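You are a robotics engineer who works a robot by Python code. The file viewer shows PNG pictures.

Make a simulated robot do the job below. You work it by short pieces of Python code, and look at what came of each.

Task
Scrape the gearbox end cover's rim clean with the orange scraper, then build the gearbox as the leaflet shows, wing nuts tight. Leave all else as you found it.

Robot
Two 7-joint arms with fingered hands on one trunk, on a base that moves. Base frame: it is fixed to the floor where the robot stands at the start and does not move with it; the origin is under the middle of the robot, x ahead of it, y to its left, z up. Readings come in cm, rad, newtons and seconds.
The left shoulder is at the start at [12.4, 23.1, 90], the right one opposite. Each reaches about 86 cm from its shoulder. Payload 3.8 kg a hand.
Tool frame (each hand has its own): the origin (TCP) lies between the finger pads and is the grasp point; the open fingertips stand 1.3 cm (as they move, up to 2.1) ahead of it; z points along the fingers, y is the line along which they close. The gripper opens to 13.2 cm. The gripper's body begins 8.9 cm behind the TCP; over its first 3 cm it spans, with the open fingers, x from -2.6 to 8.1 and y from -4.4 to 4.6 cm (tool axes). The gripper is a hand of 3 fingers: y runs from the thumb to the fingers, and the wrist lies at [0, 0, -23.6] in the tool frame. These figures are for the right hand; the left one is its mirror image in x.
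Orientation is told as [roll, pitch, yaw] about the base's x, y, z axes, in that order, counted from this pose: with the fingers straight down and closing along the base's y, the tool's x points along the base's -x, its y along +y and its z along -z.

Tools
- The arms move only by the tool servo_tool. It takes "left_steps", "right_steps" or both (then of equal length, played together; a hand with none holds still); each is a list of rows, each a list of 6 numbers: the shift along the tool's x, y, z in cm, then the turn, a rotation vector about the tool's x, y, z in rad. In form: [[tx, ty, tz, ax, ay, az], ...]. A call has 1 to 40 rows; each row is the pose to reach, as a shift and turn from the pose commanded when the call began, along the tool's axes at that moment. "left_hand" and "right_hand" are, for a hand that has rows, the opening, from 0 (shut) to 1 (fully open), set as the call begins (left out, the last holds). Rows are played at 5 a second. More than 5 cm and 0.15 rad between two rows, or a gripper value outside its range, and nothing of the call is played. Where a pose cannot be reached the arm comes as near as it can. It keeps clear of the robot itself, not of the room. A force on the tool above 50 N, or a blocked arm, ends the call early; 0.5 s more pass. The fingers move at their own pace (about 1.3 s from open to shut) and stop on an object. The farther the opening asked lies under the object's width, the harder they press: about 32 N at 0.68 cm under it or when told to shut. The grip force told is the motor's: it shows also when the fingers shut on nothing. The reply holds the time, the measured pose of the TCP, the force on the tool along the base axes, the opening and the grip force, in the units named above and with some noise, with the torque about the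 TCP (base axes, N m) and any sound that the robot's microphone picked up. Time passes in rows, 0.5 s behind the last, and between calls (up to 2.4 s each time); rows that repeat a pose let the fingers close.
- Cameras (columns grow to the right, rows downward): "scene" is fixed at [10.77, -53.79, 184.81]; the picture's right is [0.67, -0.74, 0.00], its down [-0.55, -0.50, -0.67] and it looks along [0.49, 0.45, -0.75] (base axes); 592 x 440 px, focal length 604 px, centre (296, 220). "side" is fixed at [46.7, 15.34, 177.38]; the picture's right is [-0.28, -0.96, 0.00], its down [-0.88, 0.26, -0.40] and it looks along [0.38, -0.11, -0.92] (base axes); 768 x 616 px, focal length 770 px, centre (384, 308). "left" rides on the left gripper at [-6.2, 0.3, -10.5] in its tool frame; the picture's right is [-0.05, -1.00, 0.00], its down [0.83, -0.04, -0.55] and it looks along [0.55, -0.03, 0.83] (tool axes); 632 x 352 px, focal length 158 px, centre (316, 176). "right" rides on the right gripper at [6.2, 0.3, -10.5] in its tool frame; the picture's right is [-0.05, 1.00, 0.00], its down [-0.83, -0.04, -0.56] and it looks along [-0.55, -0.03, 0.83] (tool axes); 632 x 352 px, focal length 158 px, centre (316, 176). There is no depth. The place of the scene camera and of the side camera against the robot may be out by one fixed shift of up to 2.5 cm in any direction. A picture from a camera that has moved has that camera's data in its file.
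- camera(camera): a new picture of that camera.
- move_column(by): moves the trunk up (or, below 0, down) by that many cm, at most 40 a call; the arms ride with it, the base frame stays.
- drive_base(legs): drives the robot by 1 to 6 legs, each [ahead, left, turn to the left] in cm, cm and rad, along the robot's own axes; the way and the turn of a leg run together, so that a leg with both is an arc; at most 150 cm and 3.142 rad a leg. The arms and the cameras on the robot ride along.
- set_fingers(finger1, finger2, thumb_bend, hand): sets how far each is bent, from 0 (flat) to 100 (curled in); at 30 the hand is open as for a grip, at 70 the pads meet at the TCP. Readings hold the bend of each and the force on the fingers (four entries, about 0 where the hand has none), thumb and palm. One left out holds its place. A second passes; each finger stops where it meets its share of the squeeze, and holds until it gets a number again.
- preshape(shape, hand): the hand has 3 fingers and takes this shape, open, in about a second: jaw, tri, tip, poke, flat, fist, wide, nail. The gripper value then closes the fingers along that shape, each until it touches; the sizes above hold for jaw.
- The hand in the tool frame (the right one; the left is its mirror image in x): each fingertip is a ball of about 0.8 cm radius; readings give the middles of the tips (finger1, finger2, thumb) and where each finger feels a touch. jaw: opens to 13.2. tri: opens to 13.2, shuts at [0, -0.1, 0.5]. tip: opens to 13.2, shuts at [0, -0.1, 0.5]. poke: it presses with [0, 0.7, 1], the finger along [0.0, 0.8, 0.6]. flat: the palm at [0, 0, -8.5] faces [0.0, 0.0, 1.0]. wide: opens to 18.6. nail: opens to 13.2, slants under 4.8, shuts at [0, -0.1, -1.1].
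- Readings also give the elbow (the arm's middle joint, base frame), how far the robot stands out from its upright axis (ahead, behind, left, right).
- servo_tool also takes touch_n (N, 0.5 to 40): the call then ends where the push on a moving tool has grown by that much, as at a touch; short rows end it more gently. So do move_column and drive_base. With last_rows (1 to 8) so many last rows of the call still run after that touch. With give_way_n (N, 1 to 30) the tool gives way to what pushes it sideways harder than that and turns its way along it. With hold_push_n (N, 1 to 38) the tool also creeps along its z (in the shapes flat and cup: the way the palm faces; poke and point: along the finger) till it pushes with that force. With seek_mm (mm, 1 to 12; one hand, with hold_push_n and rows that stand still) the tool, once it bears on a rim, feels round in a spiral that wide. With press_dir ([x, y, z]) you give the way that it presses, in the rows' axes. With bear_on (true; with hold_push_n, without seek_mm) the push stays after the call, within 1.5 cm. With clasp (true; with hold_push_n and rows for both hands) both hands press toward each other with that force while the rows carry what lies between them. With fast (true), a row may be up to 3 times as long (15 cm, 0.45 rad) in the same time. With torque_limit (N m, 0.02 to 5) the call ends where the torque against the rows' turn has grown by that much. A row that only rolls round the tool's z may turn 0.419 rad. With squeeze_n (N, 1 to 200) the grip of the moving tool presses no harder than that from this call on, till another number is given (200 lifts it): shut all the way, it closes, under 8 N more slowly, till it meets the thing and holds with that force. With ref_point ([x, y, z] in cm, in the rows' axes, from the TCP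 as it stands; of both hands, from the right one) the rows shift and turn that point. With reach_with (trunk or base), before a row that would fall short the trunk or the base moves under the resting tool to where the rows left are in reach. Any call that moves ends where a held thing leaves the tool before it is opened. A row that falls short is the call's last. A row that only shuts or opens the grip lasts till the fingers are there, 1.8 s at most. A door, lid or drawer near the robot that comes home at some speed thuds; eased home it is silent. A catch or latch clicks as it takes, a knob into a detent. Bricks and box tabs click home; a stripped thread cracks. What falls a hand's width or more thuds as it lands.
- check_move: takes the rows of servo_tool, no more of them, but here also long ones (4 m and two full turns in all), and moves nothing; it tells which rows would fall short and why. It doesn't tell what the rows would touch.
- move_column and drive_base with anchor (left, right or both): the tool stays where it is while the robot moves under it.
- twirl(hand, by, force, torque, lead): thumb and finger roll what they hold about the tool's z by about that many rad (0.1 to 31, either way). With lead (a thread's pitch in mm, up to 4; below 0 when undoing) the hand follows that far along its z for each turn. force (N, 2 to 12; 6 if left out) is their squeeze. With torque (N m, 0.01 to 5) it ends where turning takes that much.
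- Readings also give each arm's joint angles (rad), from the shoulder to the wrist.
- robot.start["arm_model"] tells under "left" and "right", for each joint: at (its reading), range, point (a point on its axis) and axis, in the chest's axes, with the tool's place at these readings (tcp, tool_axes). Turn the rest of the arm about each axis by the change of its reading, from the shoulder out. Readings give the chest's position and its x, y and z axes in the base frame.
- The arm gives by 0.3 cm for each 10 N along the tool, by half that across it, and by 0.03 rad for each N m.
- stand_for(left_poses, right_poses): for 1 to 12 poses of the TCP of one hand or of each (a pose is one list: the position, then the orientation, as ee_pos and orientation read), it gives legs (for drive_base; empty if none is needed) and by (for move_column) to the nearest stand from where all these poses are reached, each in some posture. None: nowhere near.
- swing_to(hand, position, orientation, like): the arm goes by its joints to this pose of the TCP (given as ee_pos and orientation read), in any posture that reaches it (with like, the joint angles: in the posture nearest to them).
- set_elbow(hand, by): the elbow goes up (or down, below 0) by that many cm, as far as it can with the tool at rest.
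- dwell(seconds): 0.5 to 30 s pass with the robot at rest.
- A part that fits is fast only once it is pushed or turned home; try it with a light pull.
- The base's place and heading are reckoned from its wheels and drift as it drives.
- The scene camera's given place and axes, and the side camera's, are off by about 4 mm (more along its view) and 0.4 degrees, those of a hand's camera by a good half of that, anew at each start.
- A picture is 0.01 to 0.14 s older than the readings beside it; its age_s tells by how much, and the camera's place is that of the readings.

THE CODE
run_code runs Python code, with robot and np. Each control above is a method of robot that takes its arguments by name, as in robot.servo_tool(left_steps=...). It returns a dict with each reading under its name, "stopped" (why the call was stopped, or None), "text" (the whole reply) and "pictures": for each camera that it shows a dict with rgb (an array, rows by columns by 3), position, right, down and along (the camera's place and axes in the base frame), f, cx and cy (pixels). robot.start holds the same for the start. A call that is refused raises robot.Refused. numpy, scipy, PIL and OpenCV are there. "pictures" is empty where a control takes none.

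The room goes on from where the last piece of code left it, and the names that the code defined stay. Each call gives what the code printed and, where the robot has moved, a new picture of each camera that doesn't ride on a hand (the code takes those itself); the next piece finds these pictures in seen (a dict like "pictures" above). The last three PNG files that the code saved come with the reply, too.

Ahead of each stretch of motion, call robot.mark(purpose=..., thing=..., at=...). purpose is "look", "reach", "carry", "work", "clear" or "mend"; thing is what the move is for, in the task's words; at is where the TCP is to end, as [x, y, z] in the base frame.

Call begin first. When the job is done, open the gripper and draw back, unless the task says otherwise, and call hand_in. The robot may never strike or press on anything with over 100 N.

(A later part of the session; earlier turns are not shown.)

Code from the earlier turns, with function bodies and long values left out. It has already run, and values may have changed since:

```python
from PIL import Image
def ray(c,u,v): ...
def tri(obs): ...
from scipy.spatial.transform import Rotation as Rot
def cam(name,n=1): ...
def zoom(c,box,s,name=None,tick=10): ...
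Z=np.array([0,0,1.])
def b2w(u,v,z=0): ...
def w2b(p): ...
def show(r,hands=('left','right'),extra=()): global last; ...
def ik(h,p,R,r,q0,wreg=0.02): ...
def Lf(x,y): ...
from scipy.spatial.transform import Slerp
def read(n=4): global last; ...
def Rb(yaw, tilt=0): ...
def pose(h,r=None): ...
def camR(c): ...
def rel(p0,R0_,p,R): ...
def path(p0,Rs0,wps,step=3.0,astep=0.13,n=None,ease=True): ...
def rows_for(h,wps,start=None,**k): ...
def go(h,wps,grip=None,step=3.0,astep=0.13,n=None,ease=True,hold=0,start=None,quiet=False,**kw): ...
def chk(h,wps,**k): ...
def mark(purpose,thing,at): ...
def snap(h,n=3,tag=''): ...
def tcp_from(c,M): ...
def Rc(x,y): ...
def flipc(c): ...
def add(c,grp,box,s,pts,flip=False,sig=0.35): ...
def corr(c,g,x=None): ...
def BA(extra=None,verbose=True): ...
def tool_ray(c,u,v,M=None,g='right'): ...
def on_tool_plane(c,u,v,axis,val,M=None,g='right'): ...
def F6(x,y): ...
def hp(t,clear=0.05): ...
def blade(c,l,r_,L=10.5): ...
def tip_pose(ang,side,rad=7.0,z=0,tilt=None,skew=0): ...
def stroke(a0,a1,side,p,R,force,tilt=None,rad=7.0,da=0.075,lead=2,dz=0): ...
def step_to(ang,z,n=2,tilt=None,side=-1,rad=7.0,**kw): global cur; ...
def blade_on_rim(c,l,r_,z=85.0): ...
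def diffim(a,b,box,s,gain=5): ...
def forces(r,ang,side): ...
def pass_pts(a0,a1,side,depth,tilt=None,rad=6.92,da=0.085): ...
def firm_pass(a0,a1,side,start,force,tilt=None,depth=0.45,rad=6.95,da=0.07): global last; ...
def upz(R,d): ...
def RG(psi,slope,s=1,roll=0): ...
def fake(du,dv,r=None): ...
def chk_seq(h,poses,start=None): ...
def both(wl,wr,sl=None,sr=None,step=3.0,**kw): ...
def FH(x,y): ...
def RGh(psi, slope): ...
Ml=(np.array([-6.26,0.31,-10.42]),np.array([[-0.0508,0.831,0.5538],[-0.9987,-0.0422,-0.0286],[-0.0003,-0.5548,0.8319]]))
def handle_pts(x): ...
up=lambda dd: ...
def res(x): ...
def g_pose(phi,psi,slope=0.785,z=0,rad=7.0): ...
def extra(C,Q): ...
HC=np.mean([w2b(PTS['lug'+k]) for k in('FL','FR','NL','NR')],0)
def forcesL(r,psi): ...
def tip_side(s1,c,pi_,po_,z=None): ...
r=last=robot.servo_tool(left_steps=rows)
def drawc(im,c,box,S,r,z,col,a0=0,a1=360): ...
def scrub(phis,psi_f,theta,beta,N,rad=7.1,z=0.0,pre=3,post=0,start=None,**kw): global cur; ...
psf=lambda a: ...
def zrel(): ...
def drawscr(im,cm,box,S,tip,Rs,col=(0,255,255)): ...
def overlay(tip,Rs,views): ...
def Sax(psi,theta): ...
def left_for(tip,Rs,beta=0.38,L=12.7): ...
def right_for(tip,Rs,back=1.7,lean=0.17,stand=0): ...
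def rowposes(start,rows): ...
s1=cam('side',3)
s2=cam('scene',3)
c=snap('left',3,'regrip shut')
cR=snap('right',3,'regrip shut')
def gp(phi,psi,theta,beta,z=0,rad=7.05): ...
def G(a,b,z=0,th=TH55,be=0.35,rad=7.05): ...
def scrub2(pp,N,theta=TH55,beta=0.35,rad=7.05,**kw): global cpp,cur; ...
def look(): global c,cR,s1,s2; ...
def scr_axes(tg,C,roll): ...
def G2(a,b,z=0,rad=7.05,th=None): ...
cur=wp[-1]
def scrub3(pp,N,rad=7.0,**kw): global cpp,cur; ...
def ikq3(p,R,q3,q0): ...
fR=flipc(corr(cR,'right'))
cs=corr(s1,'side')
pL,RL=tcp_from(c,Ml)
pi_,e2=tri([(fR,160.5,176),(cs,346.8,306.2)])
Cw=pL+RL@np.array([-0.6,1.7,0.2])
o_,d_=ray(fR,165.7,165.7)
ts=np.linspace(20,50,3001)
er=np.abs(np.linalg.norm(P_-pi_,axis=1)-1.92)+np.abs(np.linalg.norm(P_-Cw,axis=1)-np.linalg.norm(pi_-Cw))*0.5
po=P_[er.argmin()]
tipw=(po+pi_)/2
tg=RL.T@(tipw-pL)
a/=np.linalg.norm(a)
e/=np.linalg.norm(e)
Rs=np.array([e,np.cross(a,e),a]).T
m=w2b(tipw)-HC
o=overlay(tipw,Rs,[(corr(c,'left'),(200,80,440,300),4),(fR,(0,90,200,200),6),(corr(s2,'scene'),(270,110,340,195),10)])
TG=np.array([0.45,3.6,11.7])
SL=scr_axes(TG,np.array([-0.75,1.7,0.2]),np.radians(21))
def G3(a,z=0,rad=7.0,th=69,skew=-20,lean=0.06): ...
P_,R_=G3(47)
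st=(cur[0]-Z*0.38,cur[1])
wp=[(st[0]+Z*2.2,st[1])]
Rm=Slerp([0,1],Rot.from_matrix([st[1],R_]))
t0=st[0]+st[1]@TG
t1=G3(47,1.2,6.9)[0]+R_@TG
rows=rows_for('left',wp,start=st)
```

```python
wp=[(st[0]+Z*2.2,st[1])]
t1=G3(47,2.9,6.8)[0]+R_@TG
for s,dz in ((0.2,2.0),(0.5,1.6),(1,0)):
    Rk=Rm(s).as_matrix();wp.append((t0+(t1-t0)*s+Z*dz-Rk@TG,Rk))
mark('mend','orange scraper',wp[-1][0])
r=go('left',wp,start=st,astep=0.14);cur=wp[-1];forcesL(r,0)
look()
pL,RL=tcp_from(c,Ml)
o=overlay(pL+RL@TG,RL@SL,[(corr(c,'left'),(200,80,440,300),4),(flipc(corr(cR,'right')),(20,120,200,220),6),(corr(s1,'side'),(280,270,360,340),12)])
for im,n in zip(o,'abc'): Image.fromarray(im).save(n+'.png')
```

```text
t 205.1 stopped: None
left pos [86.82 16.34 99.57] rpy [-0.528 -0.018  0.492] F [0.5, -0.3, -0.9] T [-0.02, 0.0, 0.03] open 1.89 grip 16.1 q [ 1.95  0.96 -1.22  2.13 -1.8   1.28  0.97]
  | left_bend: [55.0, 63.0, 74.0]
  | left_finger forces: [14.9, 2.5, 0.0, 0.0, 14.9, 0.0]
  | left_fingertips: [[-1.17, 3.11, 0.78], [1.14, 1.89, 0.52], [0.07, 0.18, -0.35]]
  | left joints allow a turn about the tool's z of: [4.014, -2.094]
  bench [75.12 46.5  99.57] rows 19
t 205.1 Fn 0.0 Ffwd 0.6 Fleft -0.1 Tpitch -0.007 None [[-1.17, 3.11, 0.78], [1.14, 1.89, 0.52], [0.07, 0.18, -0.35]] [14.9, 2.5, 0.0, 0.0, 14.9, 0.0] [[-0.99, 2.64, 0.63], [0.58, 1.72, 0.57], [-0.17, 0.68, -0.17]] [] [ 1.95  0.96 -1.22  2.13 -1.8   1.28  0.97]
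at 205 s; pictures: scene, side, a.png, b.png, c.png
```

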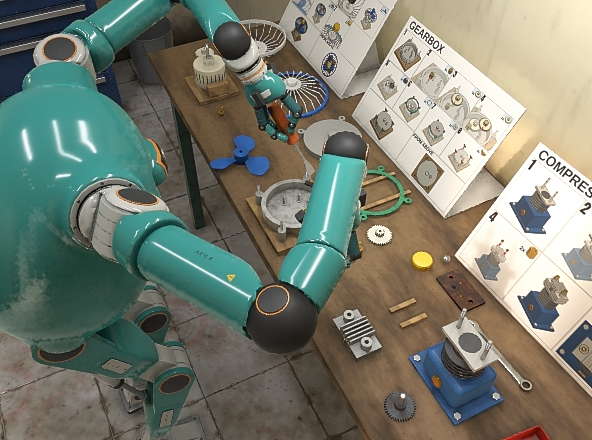

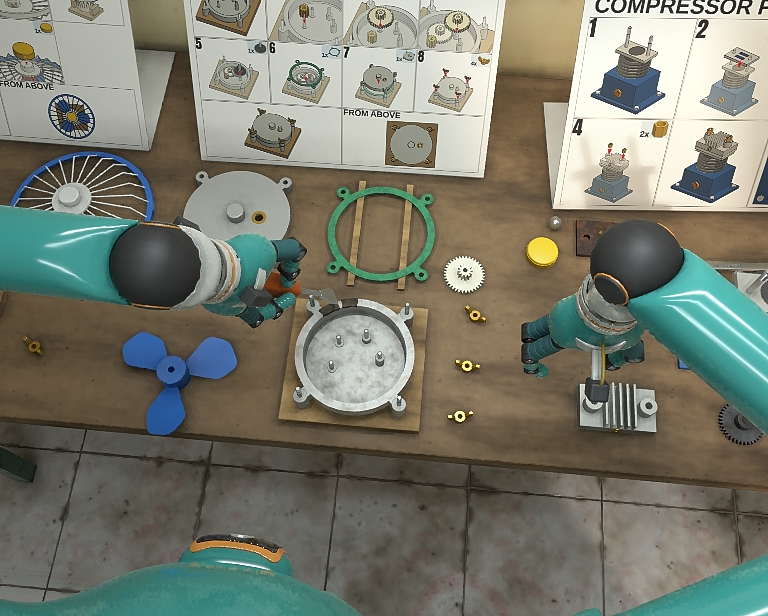

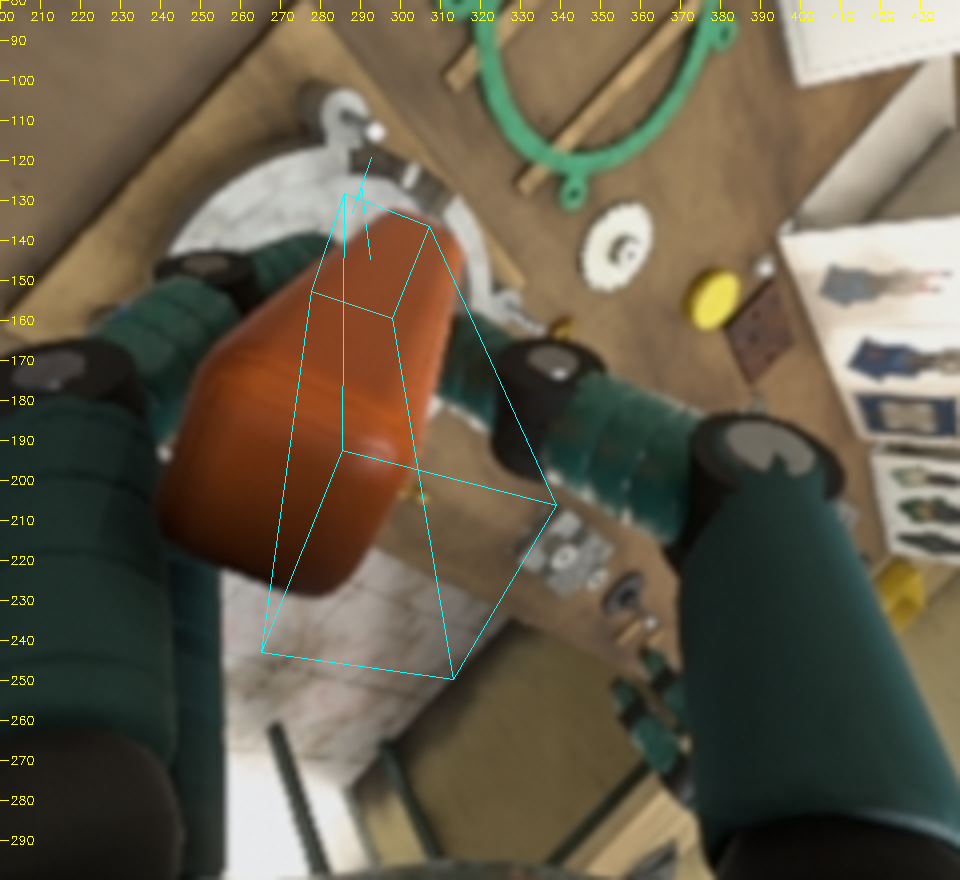

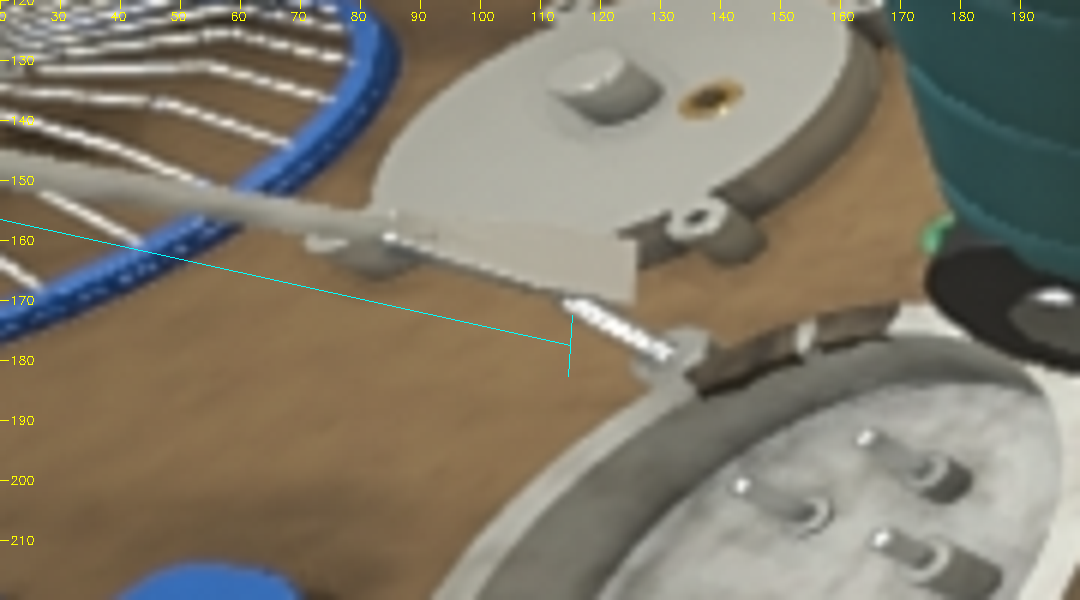

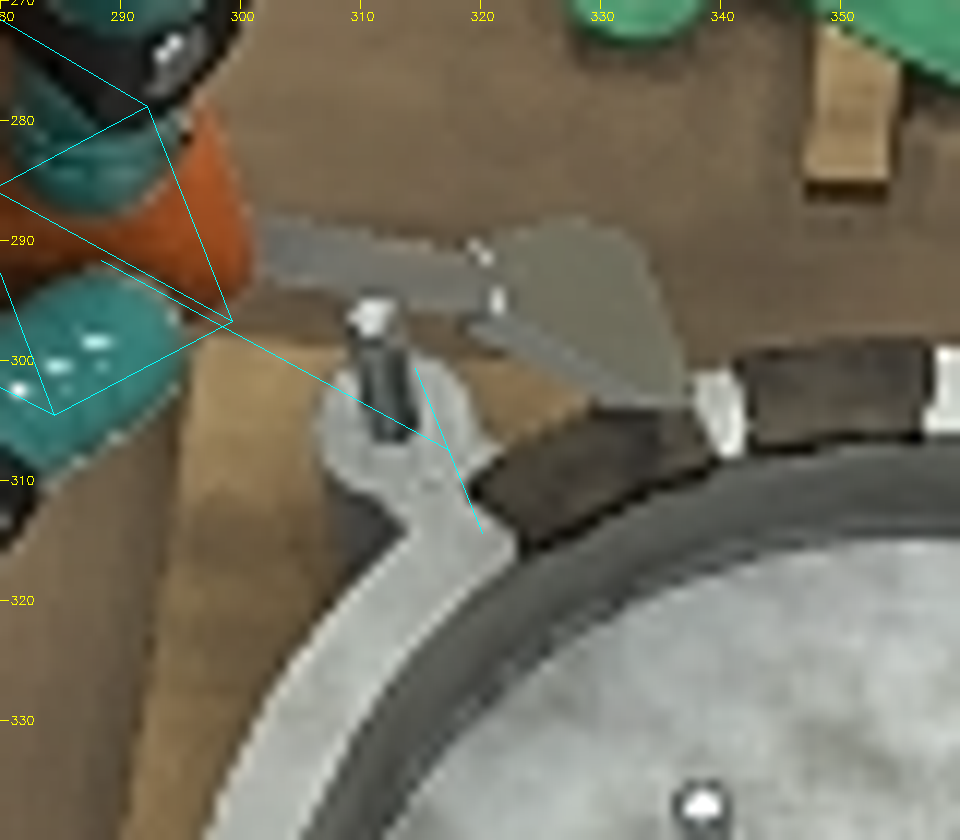

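```python
fR=flipc(corr(cR,'right'));cs=corr(s1,'side')
pa,e1=tri([(fR,126,170.5),(cs,337.5,304)]);pb,e2=tri([(fR,126,159.5),(cs,333,290)])
print(w2b(pa),w2b(pb),e1,e2,np.linalg.norm(pa-pb))
TG=RL.T@((pa+pb)/2-pL);ev=RL.T@(pa-pb);print(TG,ev/np.linalg.norm(ev))
SL=scr_axes(TG,np.array([-0.7,1.65,0.2]),np.radians(22));print(SL.round(2))
o=overlay(pL+RL@TG,RL@SL,[(corr(c,'left'),(200,80,440,300),4),(fR,(0,120,200,220),6),(cs,(270,260,360,340),11)])
for im,n in zip(o,'abc'): Image.fromarray(im).save(n+'.png')
for ln in (0.06,0,-0.06):
    P_,R_=G3(47,lean=ln);ax=R_@SL[:,2];hz=ax.copy();hz[2]=0
    print(ln,'axis',w2b(ax),'tip offset in hand axes',(R_.T@hz*11.8).round(1),'tangent in hand',(R_.T@b2w(np.cos(np.radians(-43)),np.sin(np.radians(-43)))).round(2))
```

```text
[77.27 41.85 88.79] [79.03 42.57 89.13] [array([-0.1,  0.4]), array([ 0.1, -0.4])] [array([-0.3,  0.6]), array([ 0.3, -0.7])] 1.9287835963615712
[ 1.42  0.92 11.64] [ 0.88  0.47 -0.09]
[[ 0.92 -0.35  0.18]
 [ 0.37  0.93 -0.06]
 [-0.15  0.12  0.98]]
0.06 axis [ 0.21 -0.29 -0.93] tip offset in hand axes [ 1.1 -4.   1.1] tangent in hand [ 0.06 -0.95  0.29]
0 axis [ 0.16 -0.32 -0.93] tip offset in hand axes [ 1.7 -3.8  1. ] tangent in hand [ 0.06 -0.96  0.27]
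-0.06 axis [ 0.11 -0.34 -0.93] tip offset in hand axes [ 2.3 -3.5  0.9] tangent in hand [ 0.06 -0.97  0.25]
at 205 s; pictures: a.png, b.png, c.png
```

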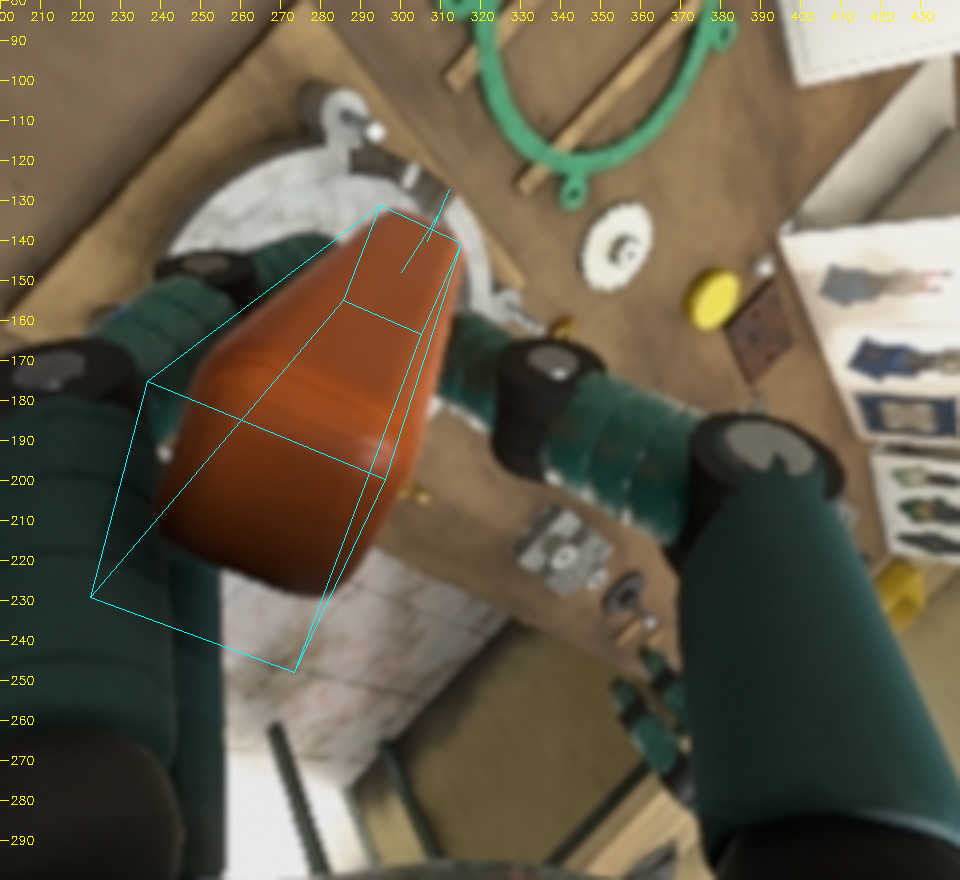

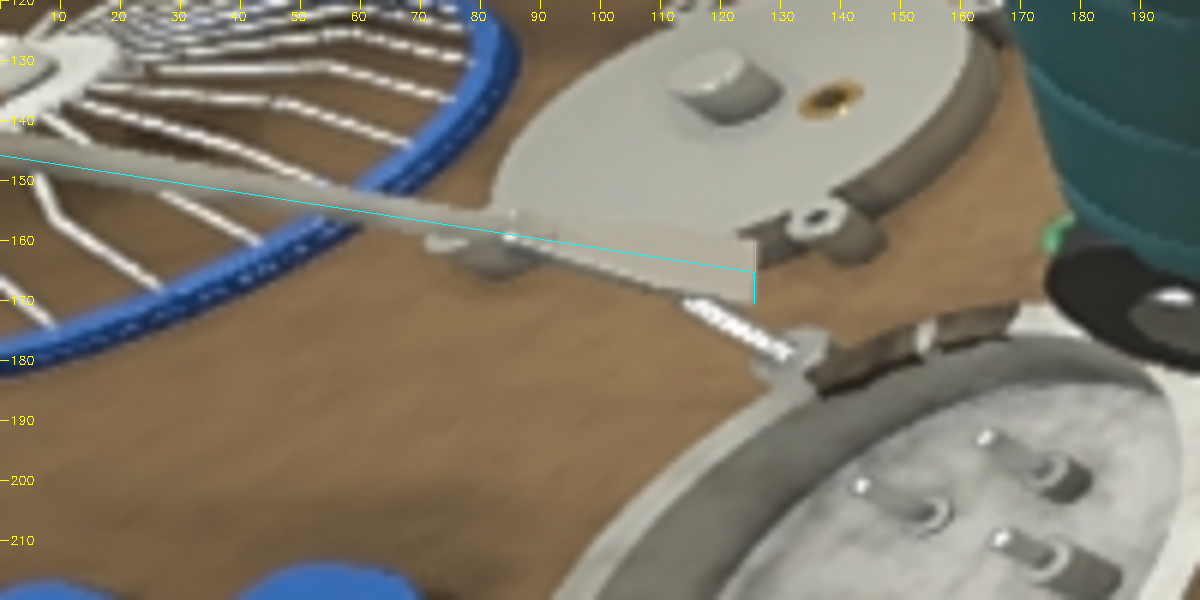

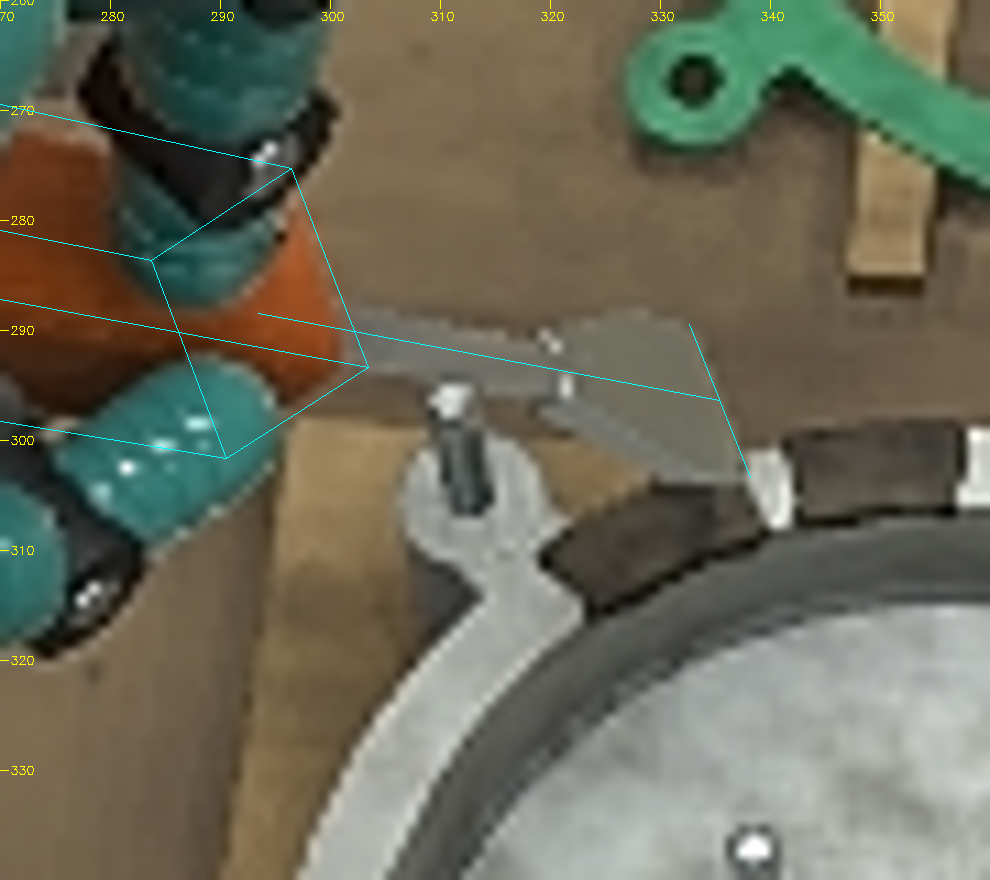

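```python
wp=[G3(42,2.0,6.75),G3(45,0.15,6.9)]
mark('reach','gearbox rim',wp[-1][0])
r=go('left',wp,start=(pL,RL),step=2);cur=wp[-1]
def scrub4(aa,N,rad=6.95):
    global cur
    p0,R0=cur;z=p0[2]-G3(0,0,rad)[0][2]
    poses=[G3(a,z,rad) for a in aa];rows=[rel(p0,R0,*x) for x in poses]
    mark('work','gearbox rim',poses[-1][0])
    r=robot.servo_tool(left_steps=rows,hold_push_n=N,press_dir=[float(x) for x in R0.T@(-Z)])
    show(r,('left',));forcesL(r,np.radians(aa[-1]-90));print('bench',w2b(r['left_ee_pos']),'plan',w2b(poses[-1][0]))
    cur=(np.array([poses[-1][0][0],poses[-1][0][1],r['left_ee_pos'][2]]),poses[-1][1]);return r
r=scrub4([45]*5+[43,38,30,22,14,6,-1,-5],14.5)
look()
```

```text
t 206.3 stopped: None
left pos [86.99 15.89 96.51] rpy [-0.3   -0.095  0.481] F [-0.6, -0.1, 0.0] T [0.02, -0.01, 0.01] open 1.89 grip 16.0 q [ 2.    0.8  -1.3   1.94 -1.68  1.43  0.87]
  | left_bend: [55.0, 63.0, 74.0]
  | left_finger forces: [14.6, 2.4, 0.1, 0.1, 14.9, 0.0]
  | left_fingertips: [[-1.17, 3.11, 0.78], [1.14, 1.89, 0.52], [0.07, 0.18, -0.35]]
  | left joints allow a turn about the tool's z of: [3.84, -2.094]
  bench [75.44 46.14 96.51] rows 5
t 209.4 stopped: None
left pos [89.17  9.72 94.43] rpy [-0.31  -0.097 -0.391] F [0.8, 0.8, 7.7] T [-0.33, 0.21, 0.03] open 1.87 grip 22.2 q [ 1.9   0.69 -1.24  1.59 -1.52  1.3  -0.29]
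  | left joints allow a turn about the tool's z of: [2.618, -3.316]
t 209.4 Fn 8.6 Ffwd -1.1 Fleft 0.4 Tpitch -0.389 None [[-1.15, 3.25, 0.75], [1.15, 1.97, 0.61], [-0.01, 0.25, -0.34]] [19.6, 0.8, 0.1, 0.0, 23.9, 0.1] [[-1.04, 2.74, 0.63], [0.48, 1.81, 0.78], [-0.23, 0.57, 0.08]] [] [ 1.9   0.69 -1.24  1.59 -1.52  1.3  -0.29]
bench [79.69 41.16 94.43] plan [79.57 41.29 96.6 ]
at 209 s; pictures: scene, side, a.png, b.png, c.png
```

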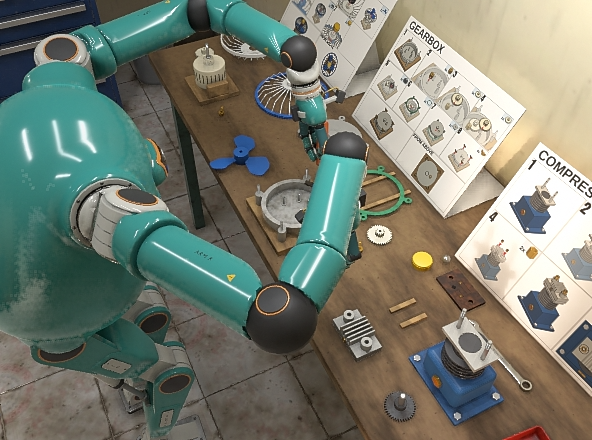

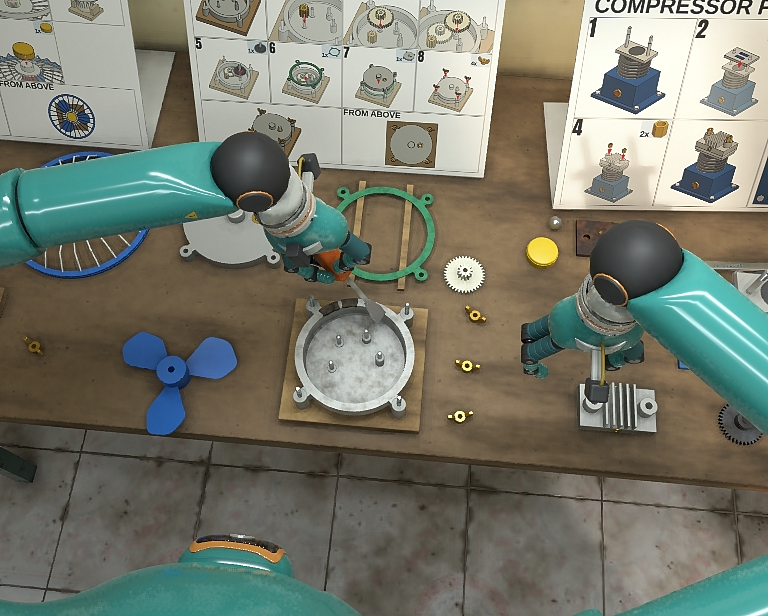

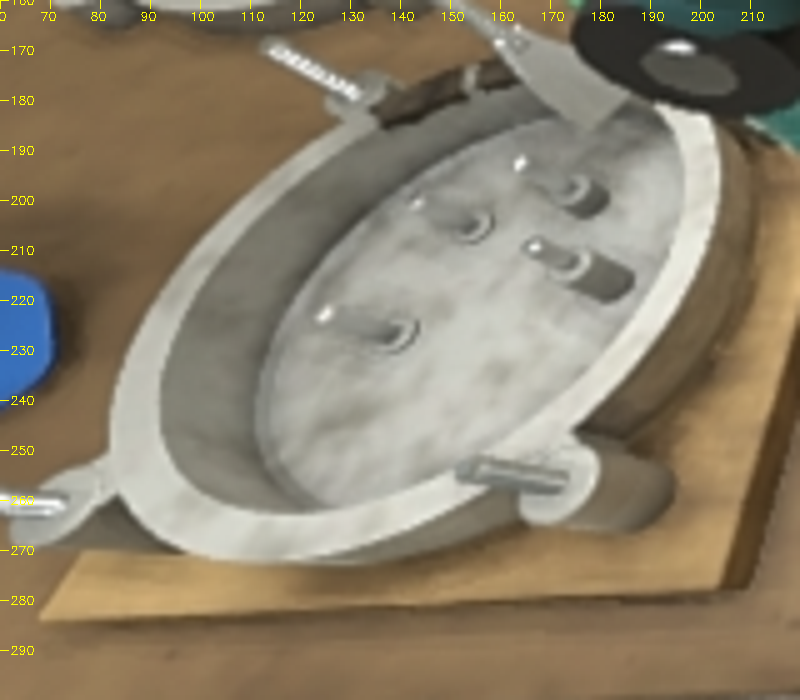

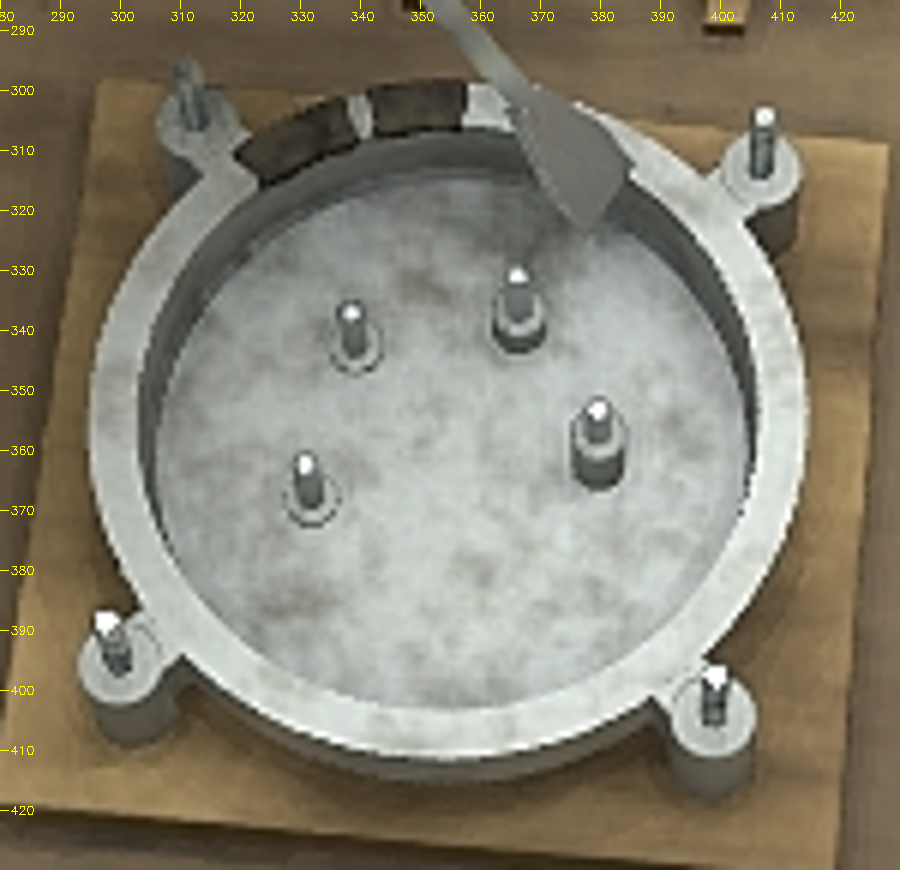

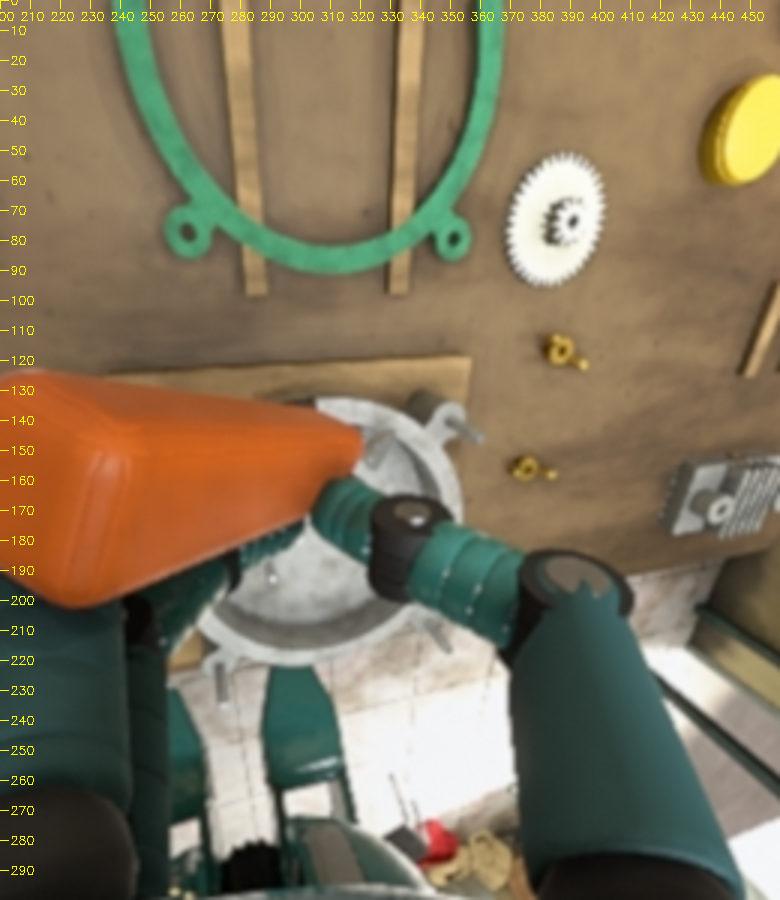

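```python
fR=flipc(corr(cR,'right'));cs=corr(s1,'side');pL,RL=tcp_from(c,Ml)
pa,e1=tri([(fR,178,187.3),(cs,377.5,323)]);pb,e2=tri([(fR,186,179.3),(cs,386,312.5)])
print(w2b(pa),w2b(pb),e1,e2,np.linalg.norm(pa-pb))
TG=RL.T@((pa+pb)/2-pL);ev=RL.T@(pa-pb);print(TG,ev/np.linalg.norm(ev))
C0=np.array([-0.7,1.75,0.2]);SL=scr_axes(TG,C0,np.radians(24));print(SL.round(2),np.linalg.norm(TG-C0))
o=overlay(pL+RL@TG,RL@SL,[(corr(c,'left'),(140,60,400,260),4),(fR,(40,100,220,220),6),(cs,(280,220,400,340),8)])
for im,n in zip(o,'abc'): Image.fromarray(im).save(n+'.png')
```

```text
[76.5  36.84 85.04] [77.86 35.88 85.33] [array([ 0.3, -0.9]), array([-0.3,  1.1])] [array([ 0.5, -1.2]), array([-0.5,  1.6])] 1.6924215057836662
[ 3.3  -2.04  9.96] [ 0.83  0.55 -0.08]
[[ 0.89 -0.27  0.36]
 [ 0.4   0.85 -0.34]
 [-0.21  0.44  0.87]] 11.213305774789871
at 209 s; pictures: a.png, b.png, c.png
```

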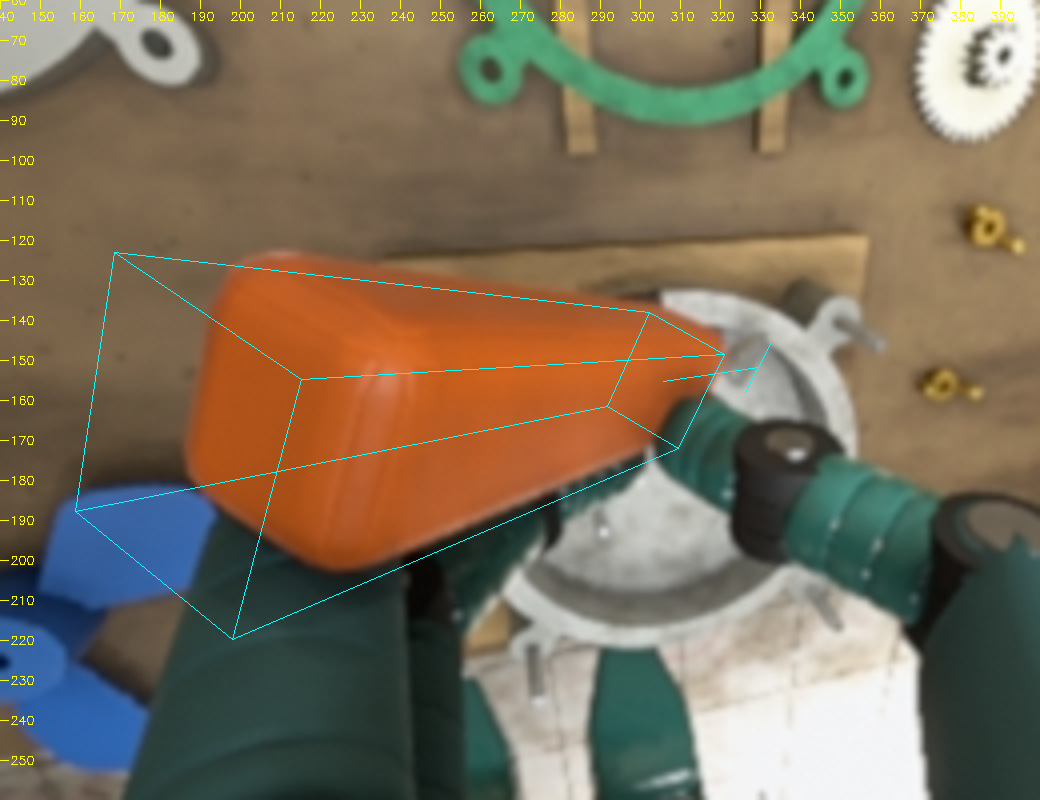

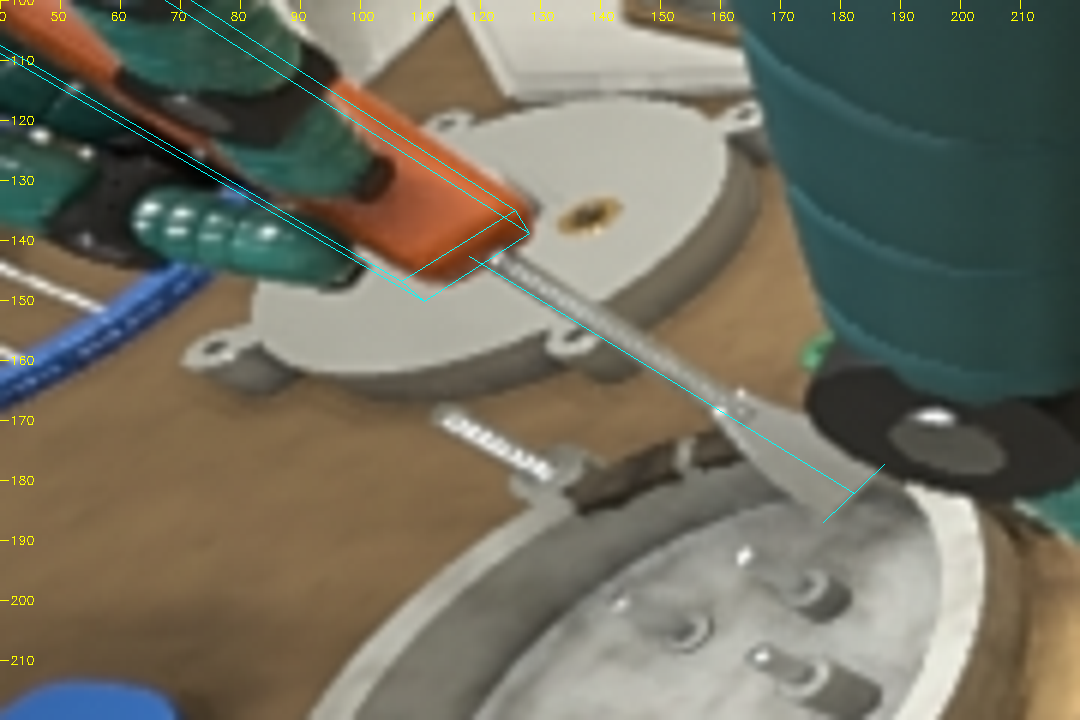

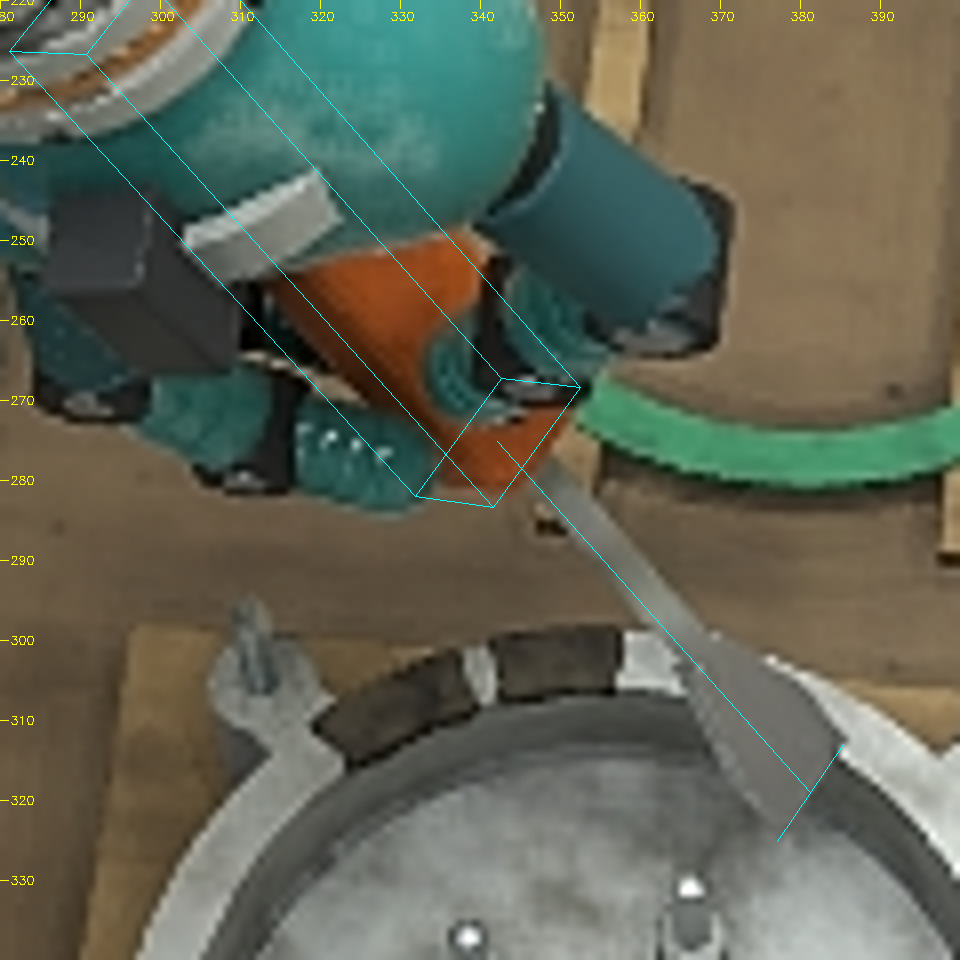

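```python
TG=np.array([3.1,-1.2,10.3]);SL=scr_axes(TG,C0,np.radians(24))
Rs_=Sax(np.radians(-82),np.radians(58));tip_=b2w(HC[0]+4.8,HC[1]+2.0,HC[2]+3.6)
RL1=Rs_@SL.T;pL1=tip_-RL1@TG
pL2,RL2=left_for(tip_,Rs_)
print(w2b(pL1),w2b(RL1[:,2]),np.degrees(Rot.from_matrix(RL1.T@cur[1]).magnitude()),np.degrees(Rot.from_matrix(RL1.T@RL2).magnitude()))
pre=right_for(tip_,Rs_,stand=6,lean=0.25);gr=right_for(tip_,Rs_,lean=0.25)
print(w2b(pre[0]),w2b(gr[0]),w2b(gr[1][:,2]))
q0=np.array([1.44,1.45,-1.29,1.99,2.85,-0.95,-0.11])
for P_ in (pre,gr): print(ik('right',*P_,last,q0))
for P_ in ((pL1,RL1),(pL2,RL2)): print(ik('left',*P_,last,np.array(last['left_joint angles'])))
st=(cur[0]-Z*0.25,cur[1])
k=both([(st[0]+Z*2.5,st[1]),(pL1,RL1)],[pre],sl=st,step=3.3)
print(len(k['left_steps']));print(robot.check_move(**k)['text'])
for (p,R),(p2,R2) in list(zip(rowposes(st,k['left_steps']),rowposes(pose('right'),k['right_steps'])))[::2]: print((w2b(p+R@TG)-HC).round(1),w2b(p).round(1),w2b(p2).round(1))
```

```text
[76.53 45.4  98.59] [ 0.24 -0.13 -0.96] 36.07949517510565 27.053452513674646
[77.17 40.65 99.37] [76.38 46.31 97.55] [-0.13  0.94 -0.3 ]
(array([ 1.53,  1.25, -1.25,  1.69,  2.86, -0.9 ,  0.02]), np.float64(9.272208866826089e-06))
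(array([ 1.58,  1.14, -1.32,  1.72,  2.85, -0.75,  0.03]), np.float64(8.726259219354087e-06))
(array([ 2.03,  0.78, -1.26,  1.84, -1.6 ,  1.46,  0.53]), np.float64(2.3210617961650157e-05))
(array([ 2.  ,  0.83, -1.22,  1.71, -1.36,  1.5 , -0.1 ]), np.float64(6.403411032783325e-06))
17
every row is in reach
left fingertips at the last pose, as now bent (base frame): [[88.5, 17.9, 97.0], [86.3, 16.2, 97.2], [87.6, 15.1, 98.7]]
right fingertips at the last pose, as now bent (base frame): [[90.0, 10.2, 100.4], [89.8, 9.5, 98.1], [83.6, 11.2, 99.3]]
[ 5.  -2.2 -0.1] [79.6 41.3 94.6] [69.1 15.4 97.1]
[ 5.  -2.2  1.9] [79.6 41.3 96.6] [70.1 18.4 97.3]
[ 5.3 -2.2  2.5] [79.5 41.4 97.2] [71.2 21.8 97.7]
[ 5.6 -1.9  2.9] [79.3 41.7 97.7] [72.2 25.2 98. ]
[ 5.6 -1.5  3.2] [78.9 42.2 98.1] [73.3 28.6 98.3]
[ 5.6 -0.8  3.4] [78.4 42.9 98.3] [74.4 32.  98.6]
[5.4 0.2 3.6] [77.7 43.7 98.5] [75.5 35.4 98.9]
[5.  1.3 3.6] [77.  44.8 98.6] [76.6 38.8 99.2]
[4.8 2.  3.6] [76.5 45.4 98.6] [77.2 40.7 99.4]
at 209 s; pictures: scene, side
```

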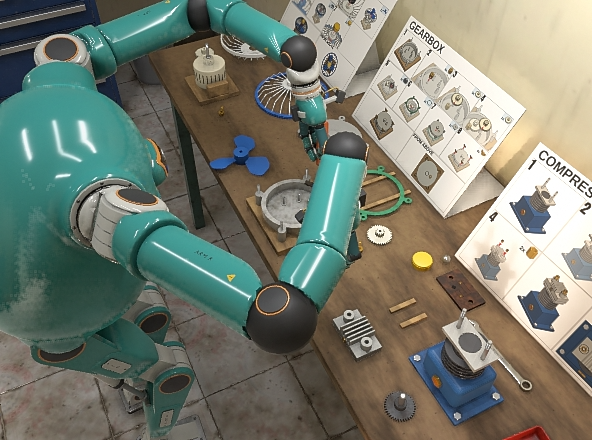

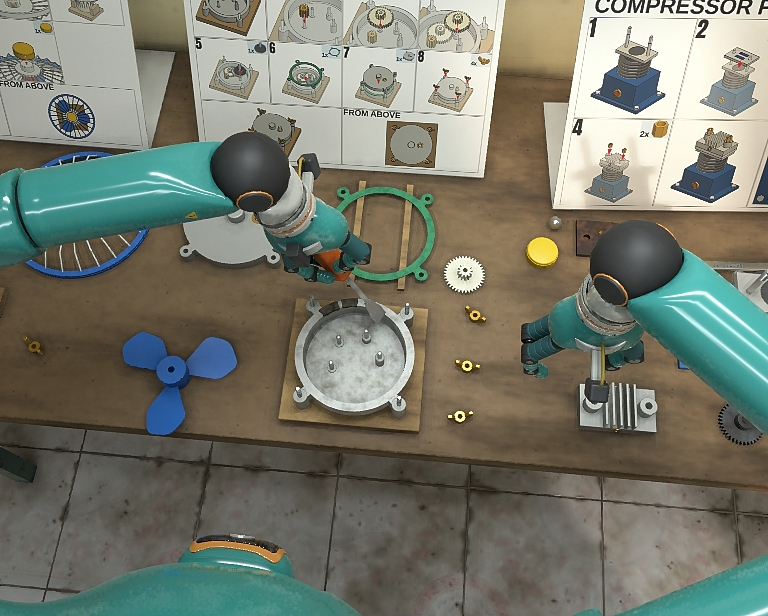

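```python
pre=right_for(tip_,Rs_,stand=7.5,lean=0.25)
k=both([(st[0]+Z*2.5,st[1]),(pL1,RL1)],[pre],sl=st,step=3.3)
mark('mend','orange scraper',pre[0])
r=robot.servo_tool(**k);show(r,extra=('left_fingertips','left_finger forces','left_touch'))
c=snap('left',3,'regrip pre');cR=snap('right',3,'regrip pre');s1=cam('side',3);s2=cam('scene',3)
pL,RL=tcp_from(c,Ml);tip=pL+RL@TG;Rs=RL@SL
fR=flipc(corr(cR,'right'));cs=corr(s1,'side')
o=overlay(tip,Rs,[(corr(c,'left'),(140,60,400,260),4),(fR,(246,110,386,300),5),(cs,(260,230,400,340),8)])
for im,n in zip(o,'abc'): Image.fromarray(im).save(n+'.png')
```

```text
t 213.2 stopped: None
left pos [87.62 14.7  98.36] rpy [-0.246 -0.125  0.227] F [0.0, -0.5, -0.3] T [-0.03, 0.0, 0.0] open 1.82 grip 15.5 q [ 2.03  0.77 -1.28  1.84 -1.6   1.44  0.54]
right pos [86.33  8.6  99.92] rpy [ 0.001  1.258 -1.801] F [-0.9, 0.2, 0.3] T [0.03, -0.02, -0.03] open 4.73 grip 0.2 q [ 1.24  1.16 -0.8   1.66  2.54 -1.04  0.27]
  | left_finger forces: [15.1, 0.7, 0.0, 0.1, 14.6, 0.0]
  | left_fingertips: [[-1.19, 3.05, 0.81], [1.2, 2.1, 0.76], [-0.01, 0.2, -0.36]]
  | left_touch: [[-0.96, 2.68, 0.55], [0.55, 1.84, 0.97], [-0.24, 0.83, -0.08]]
  | left joints allow a turn about the tool's z of: [3.491, -2.443]
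  | right joints allow a turn about the tool's z of: [2.967, -3.665]
at 213 s; pictures: scene, side, a.png, b.png, c.png
```

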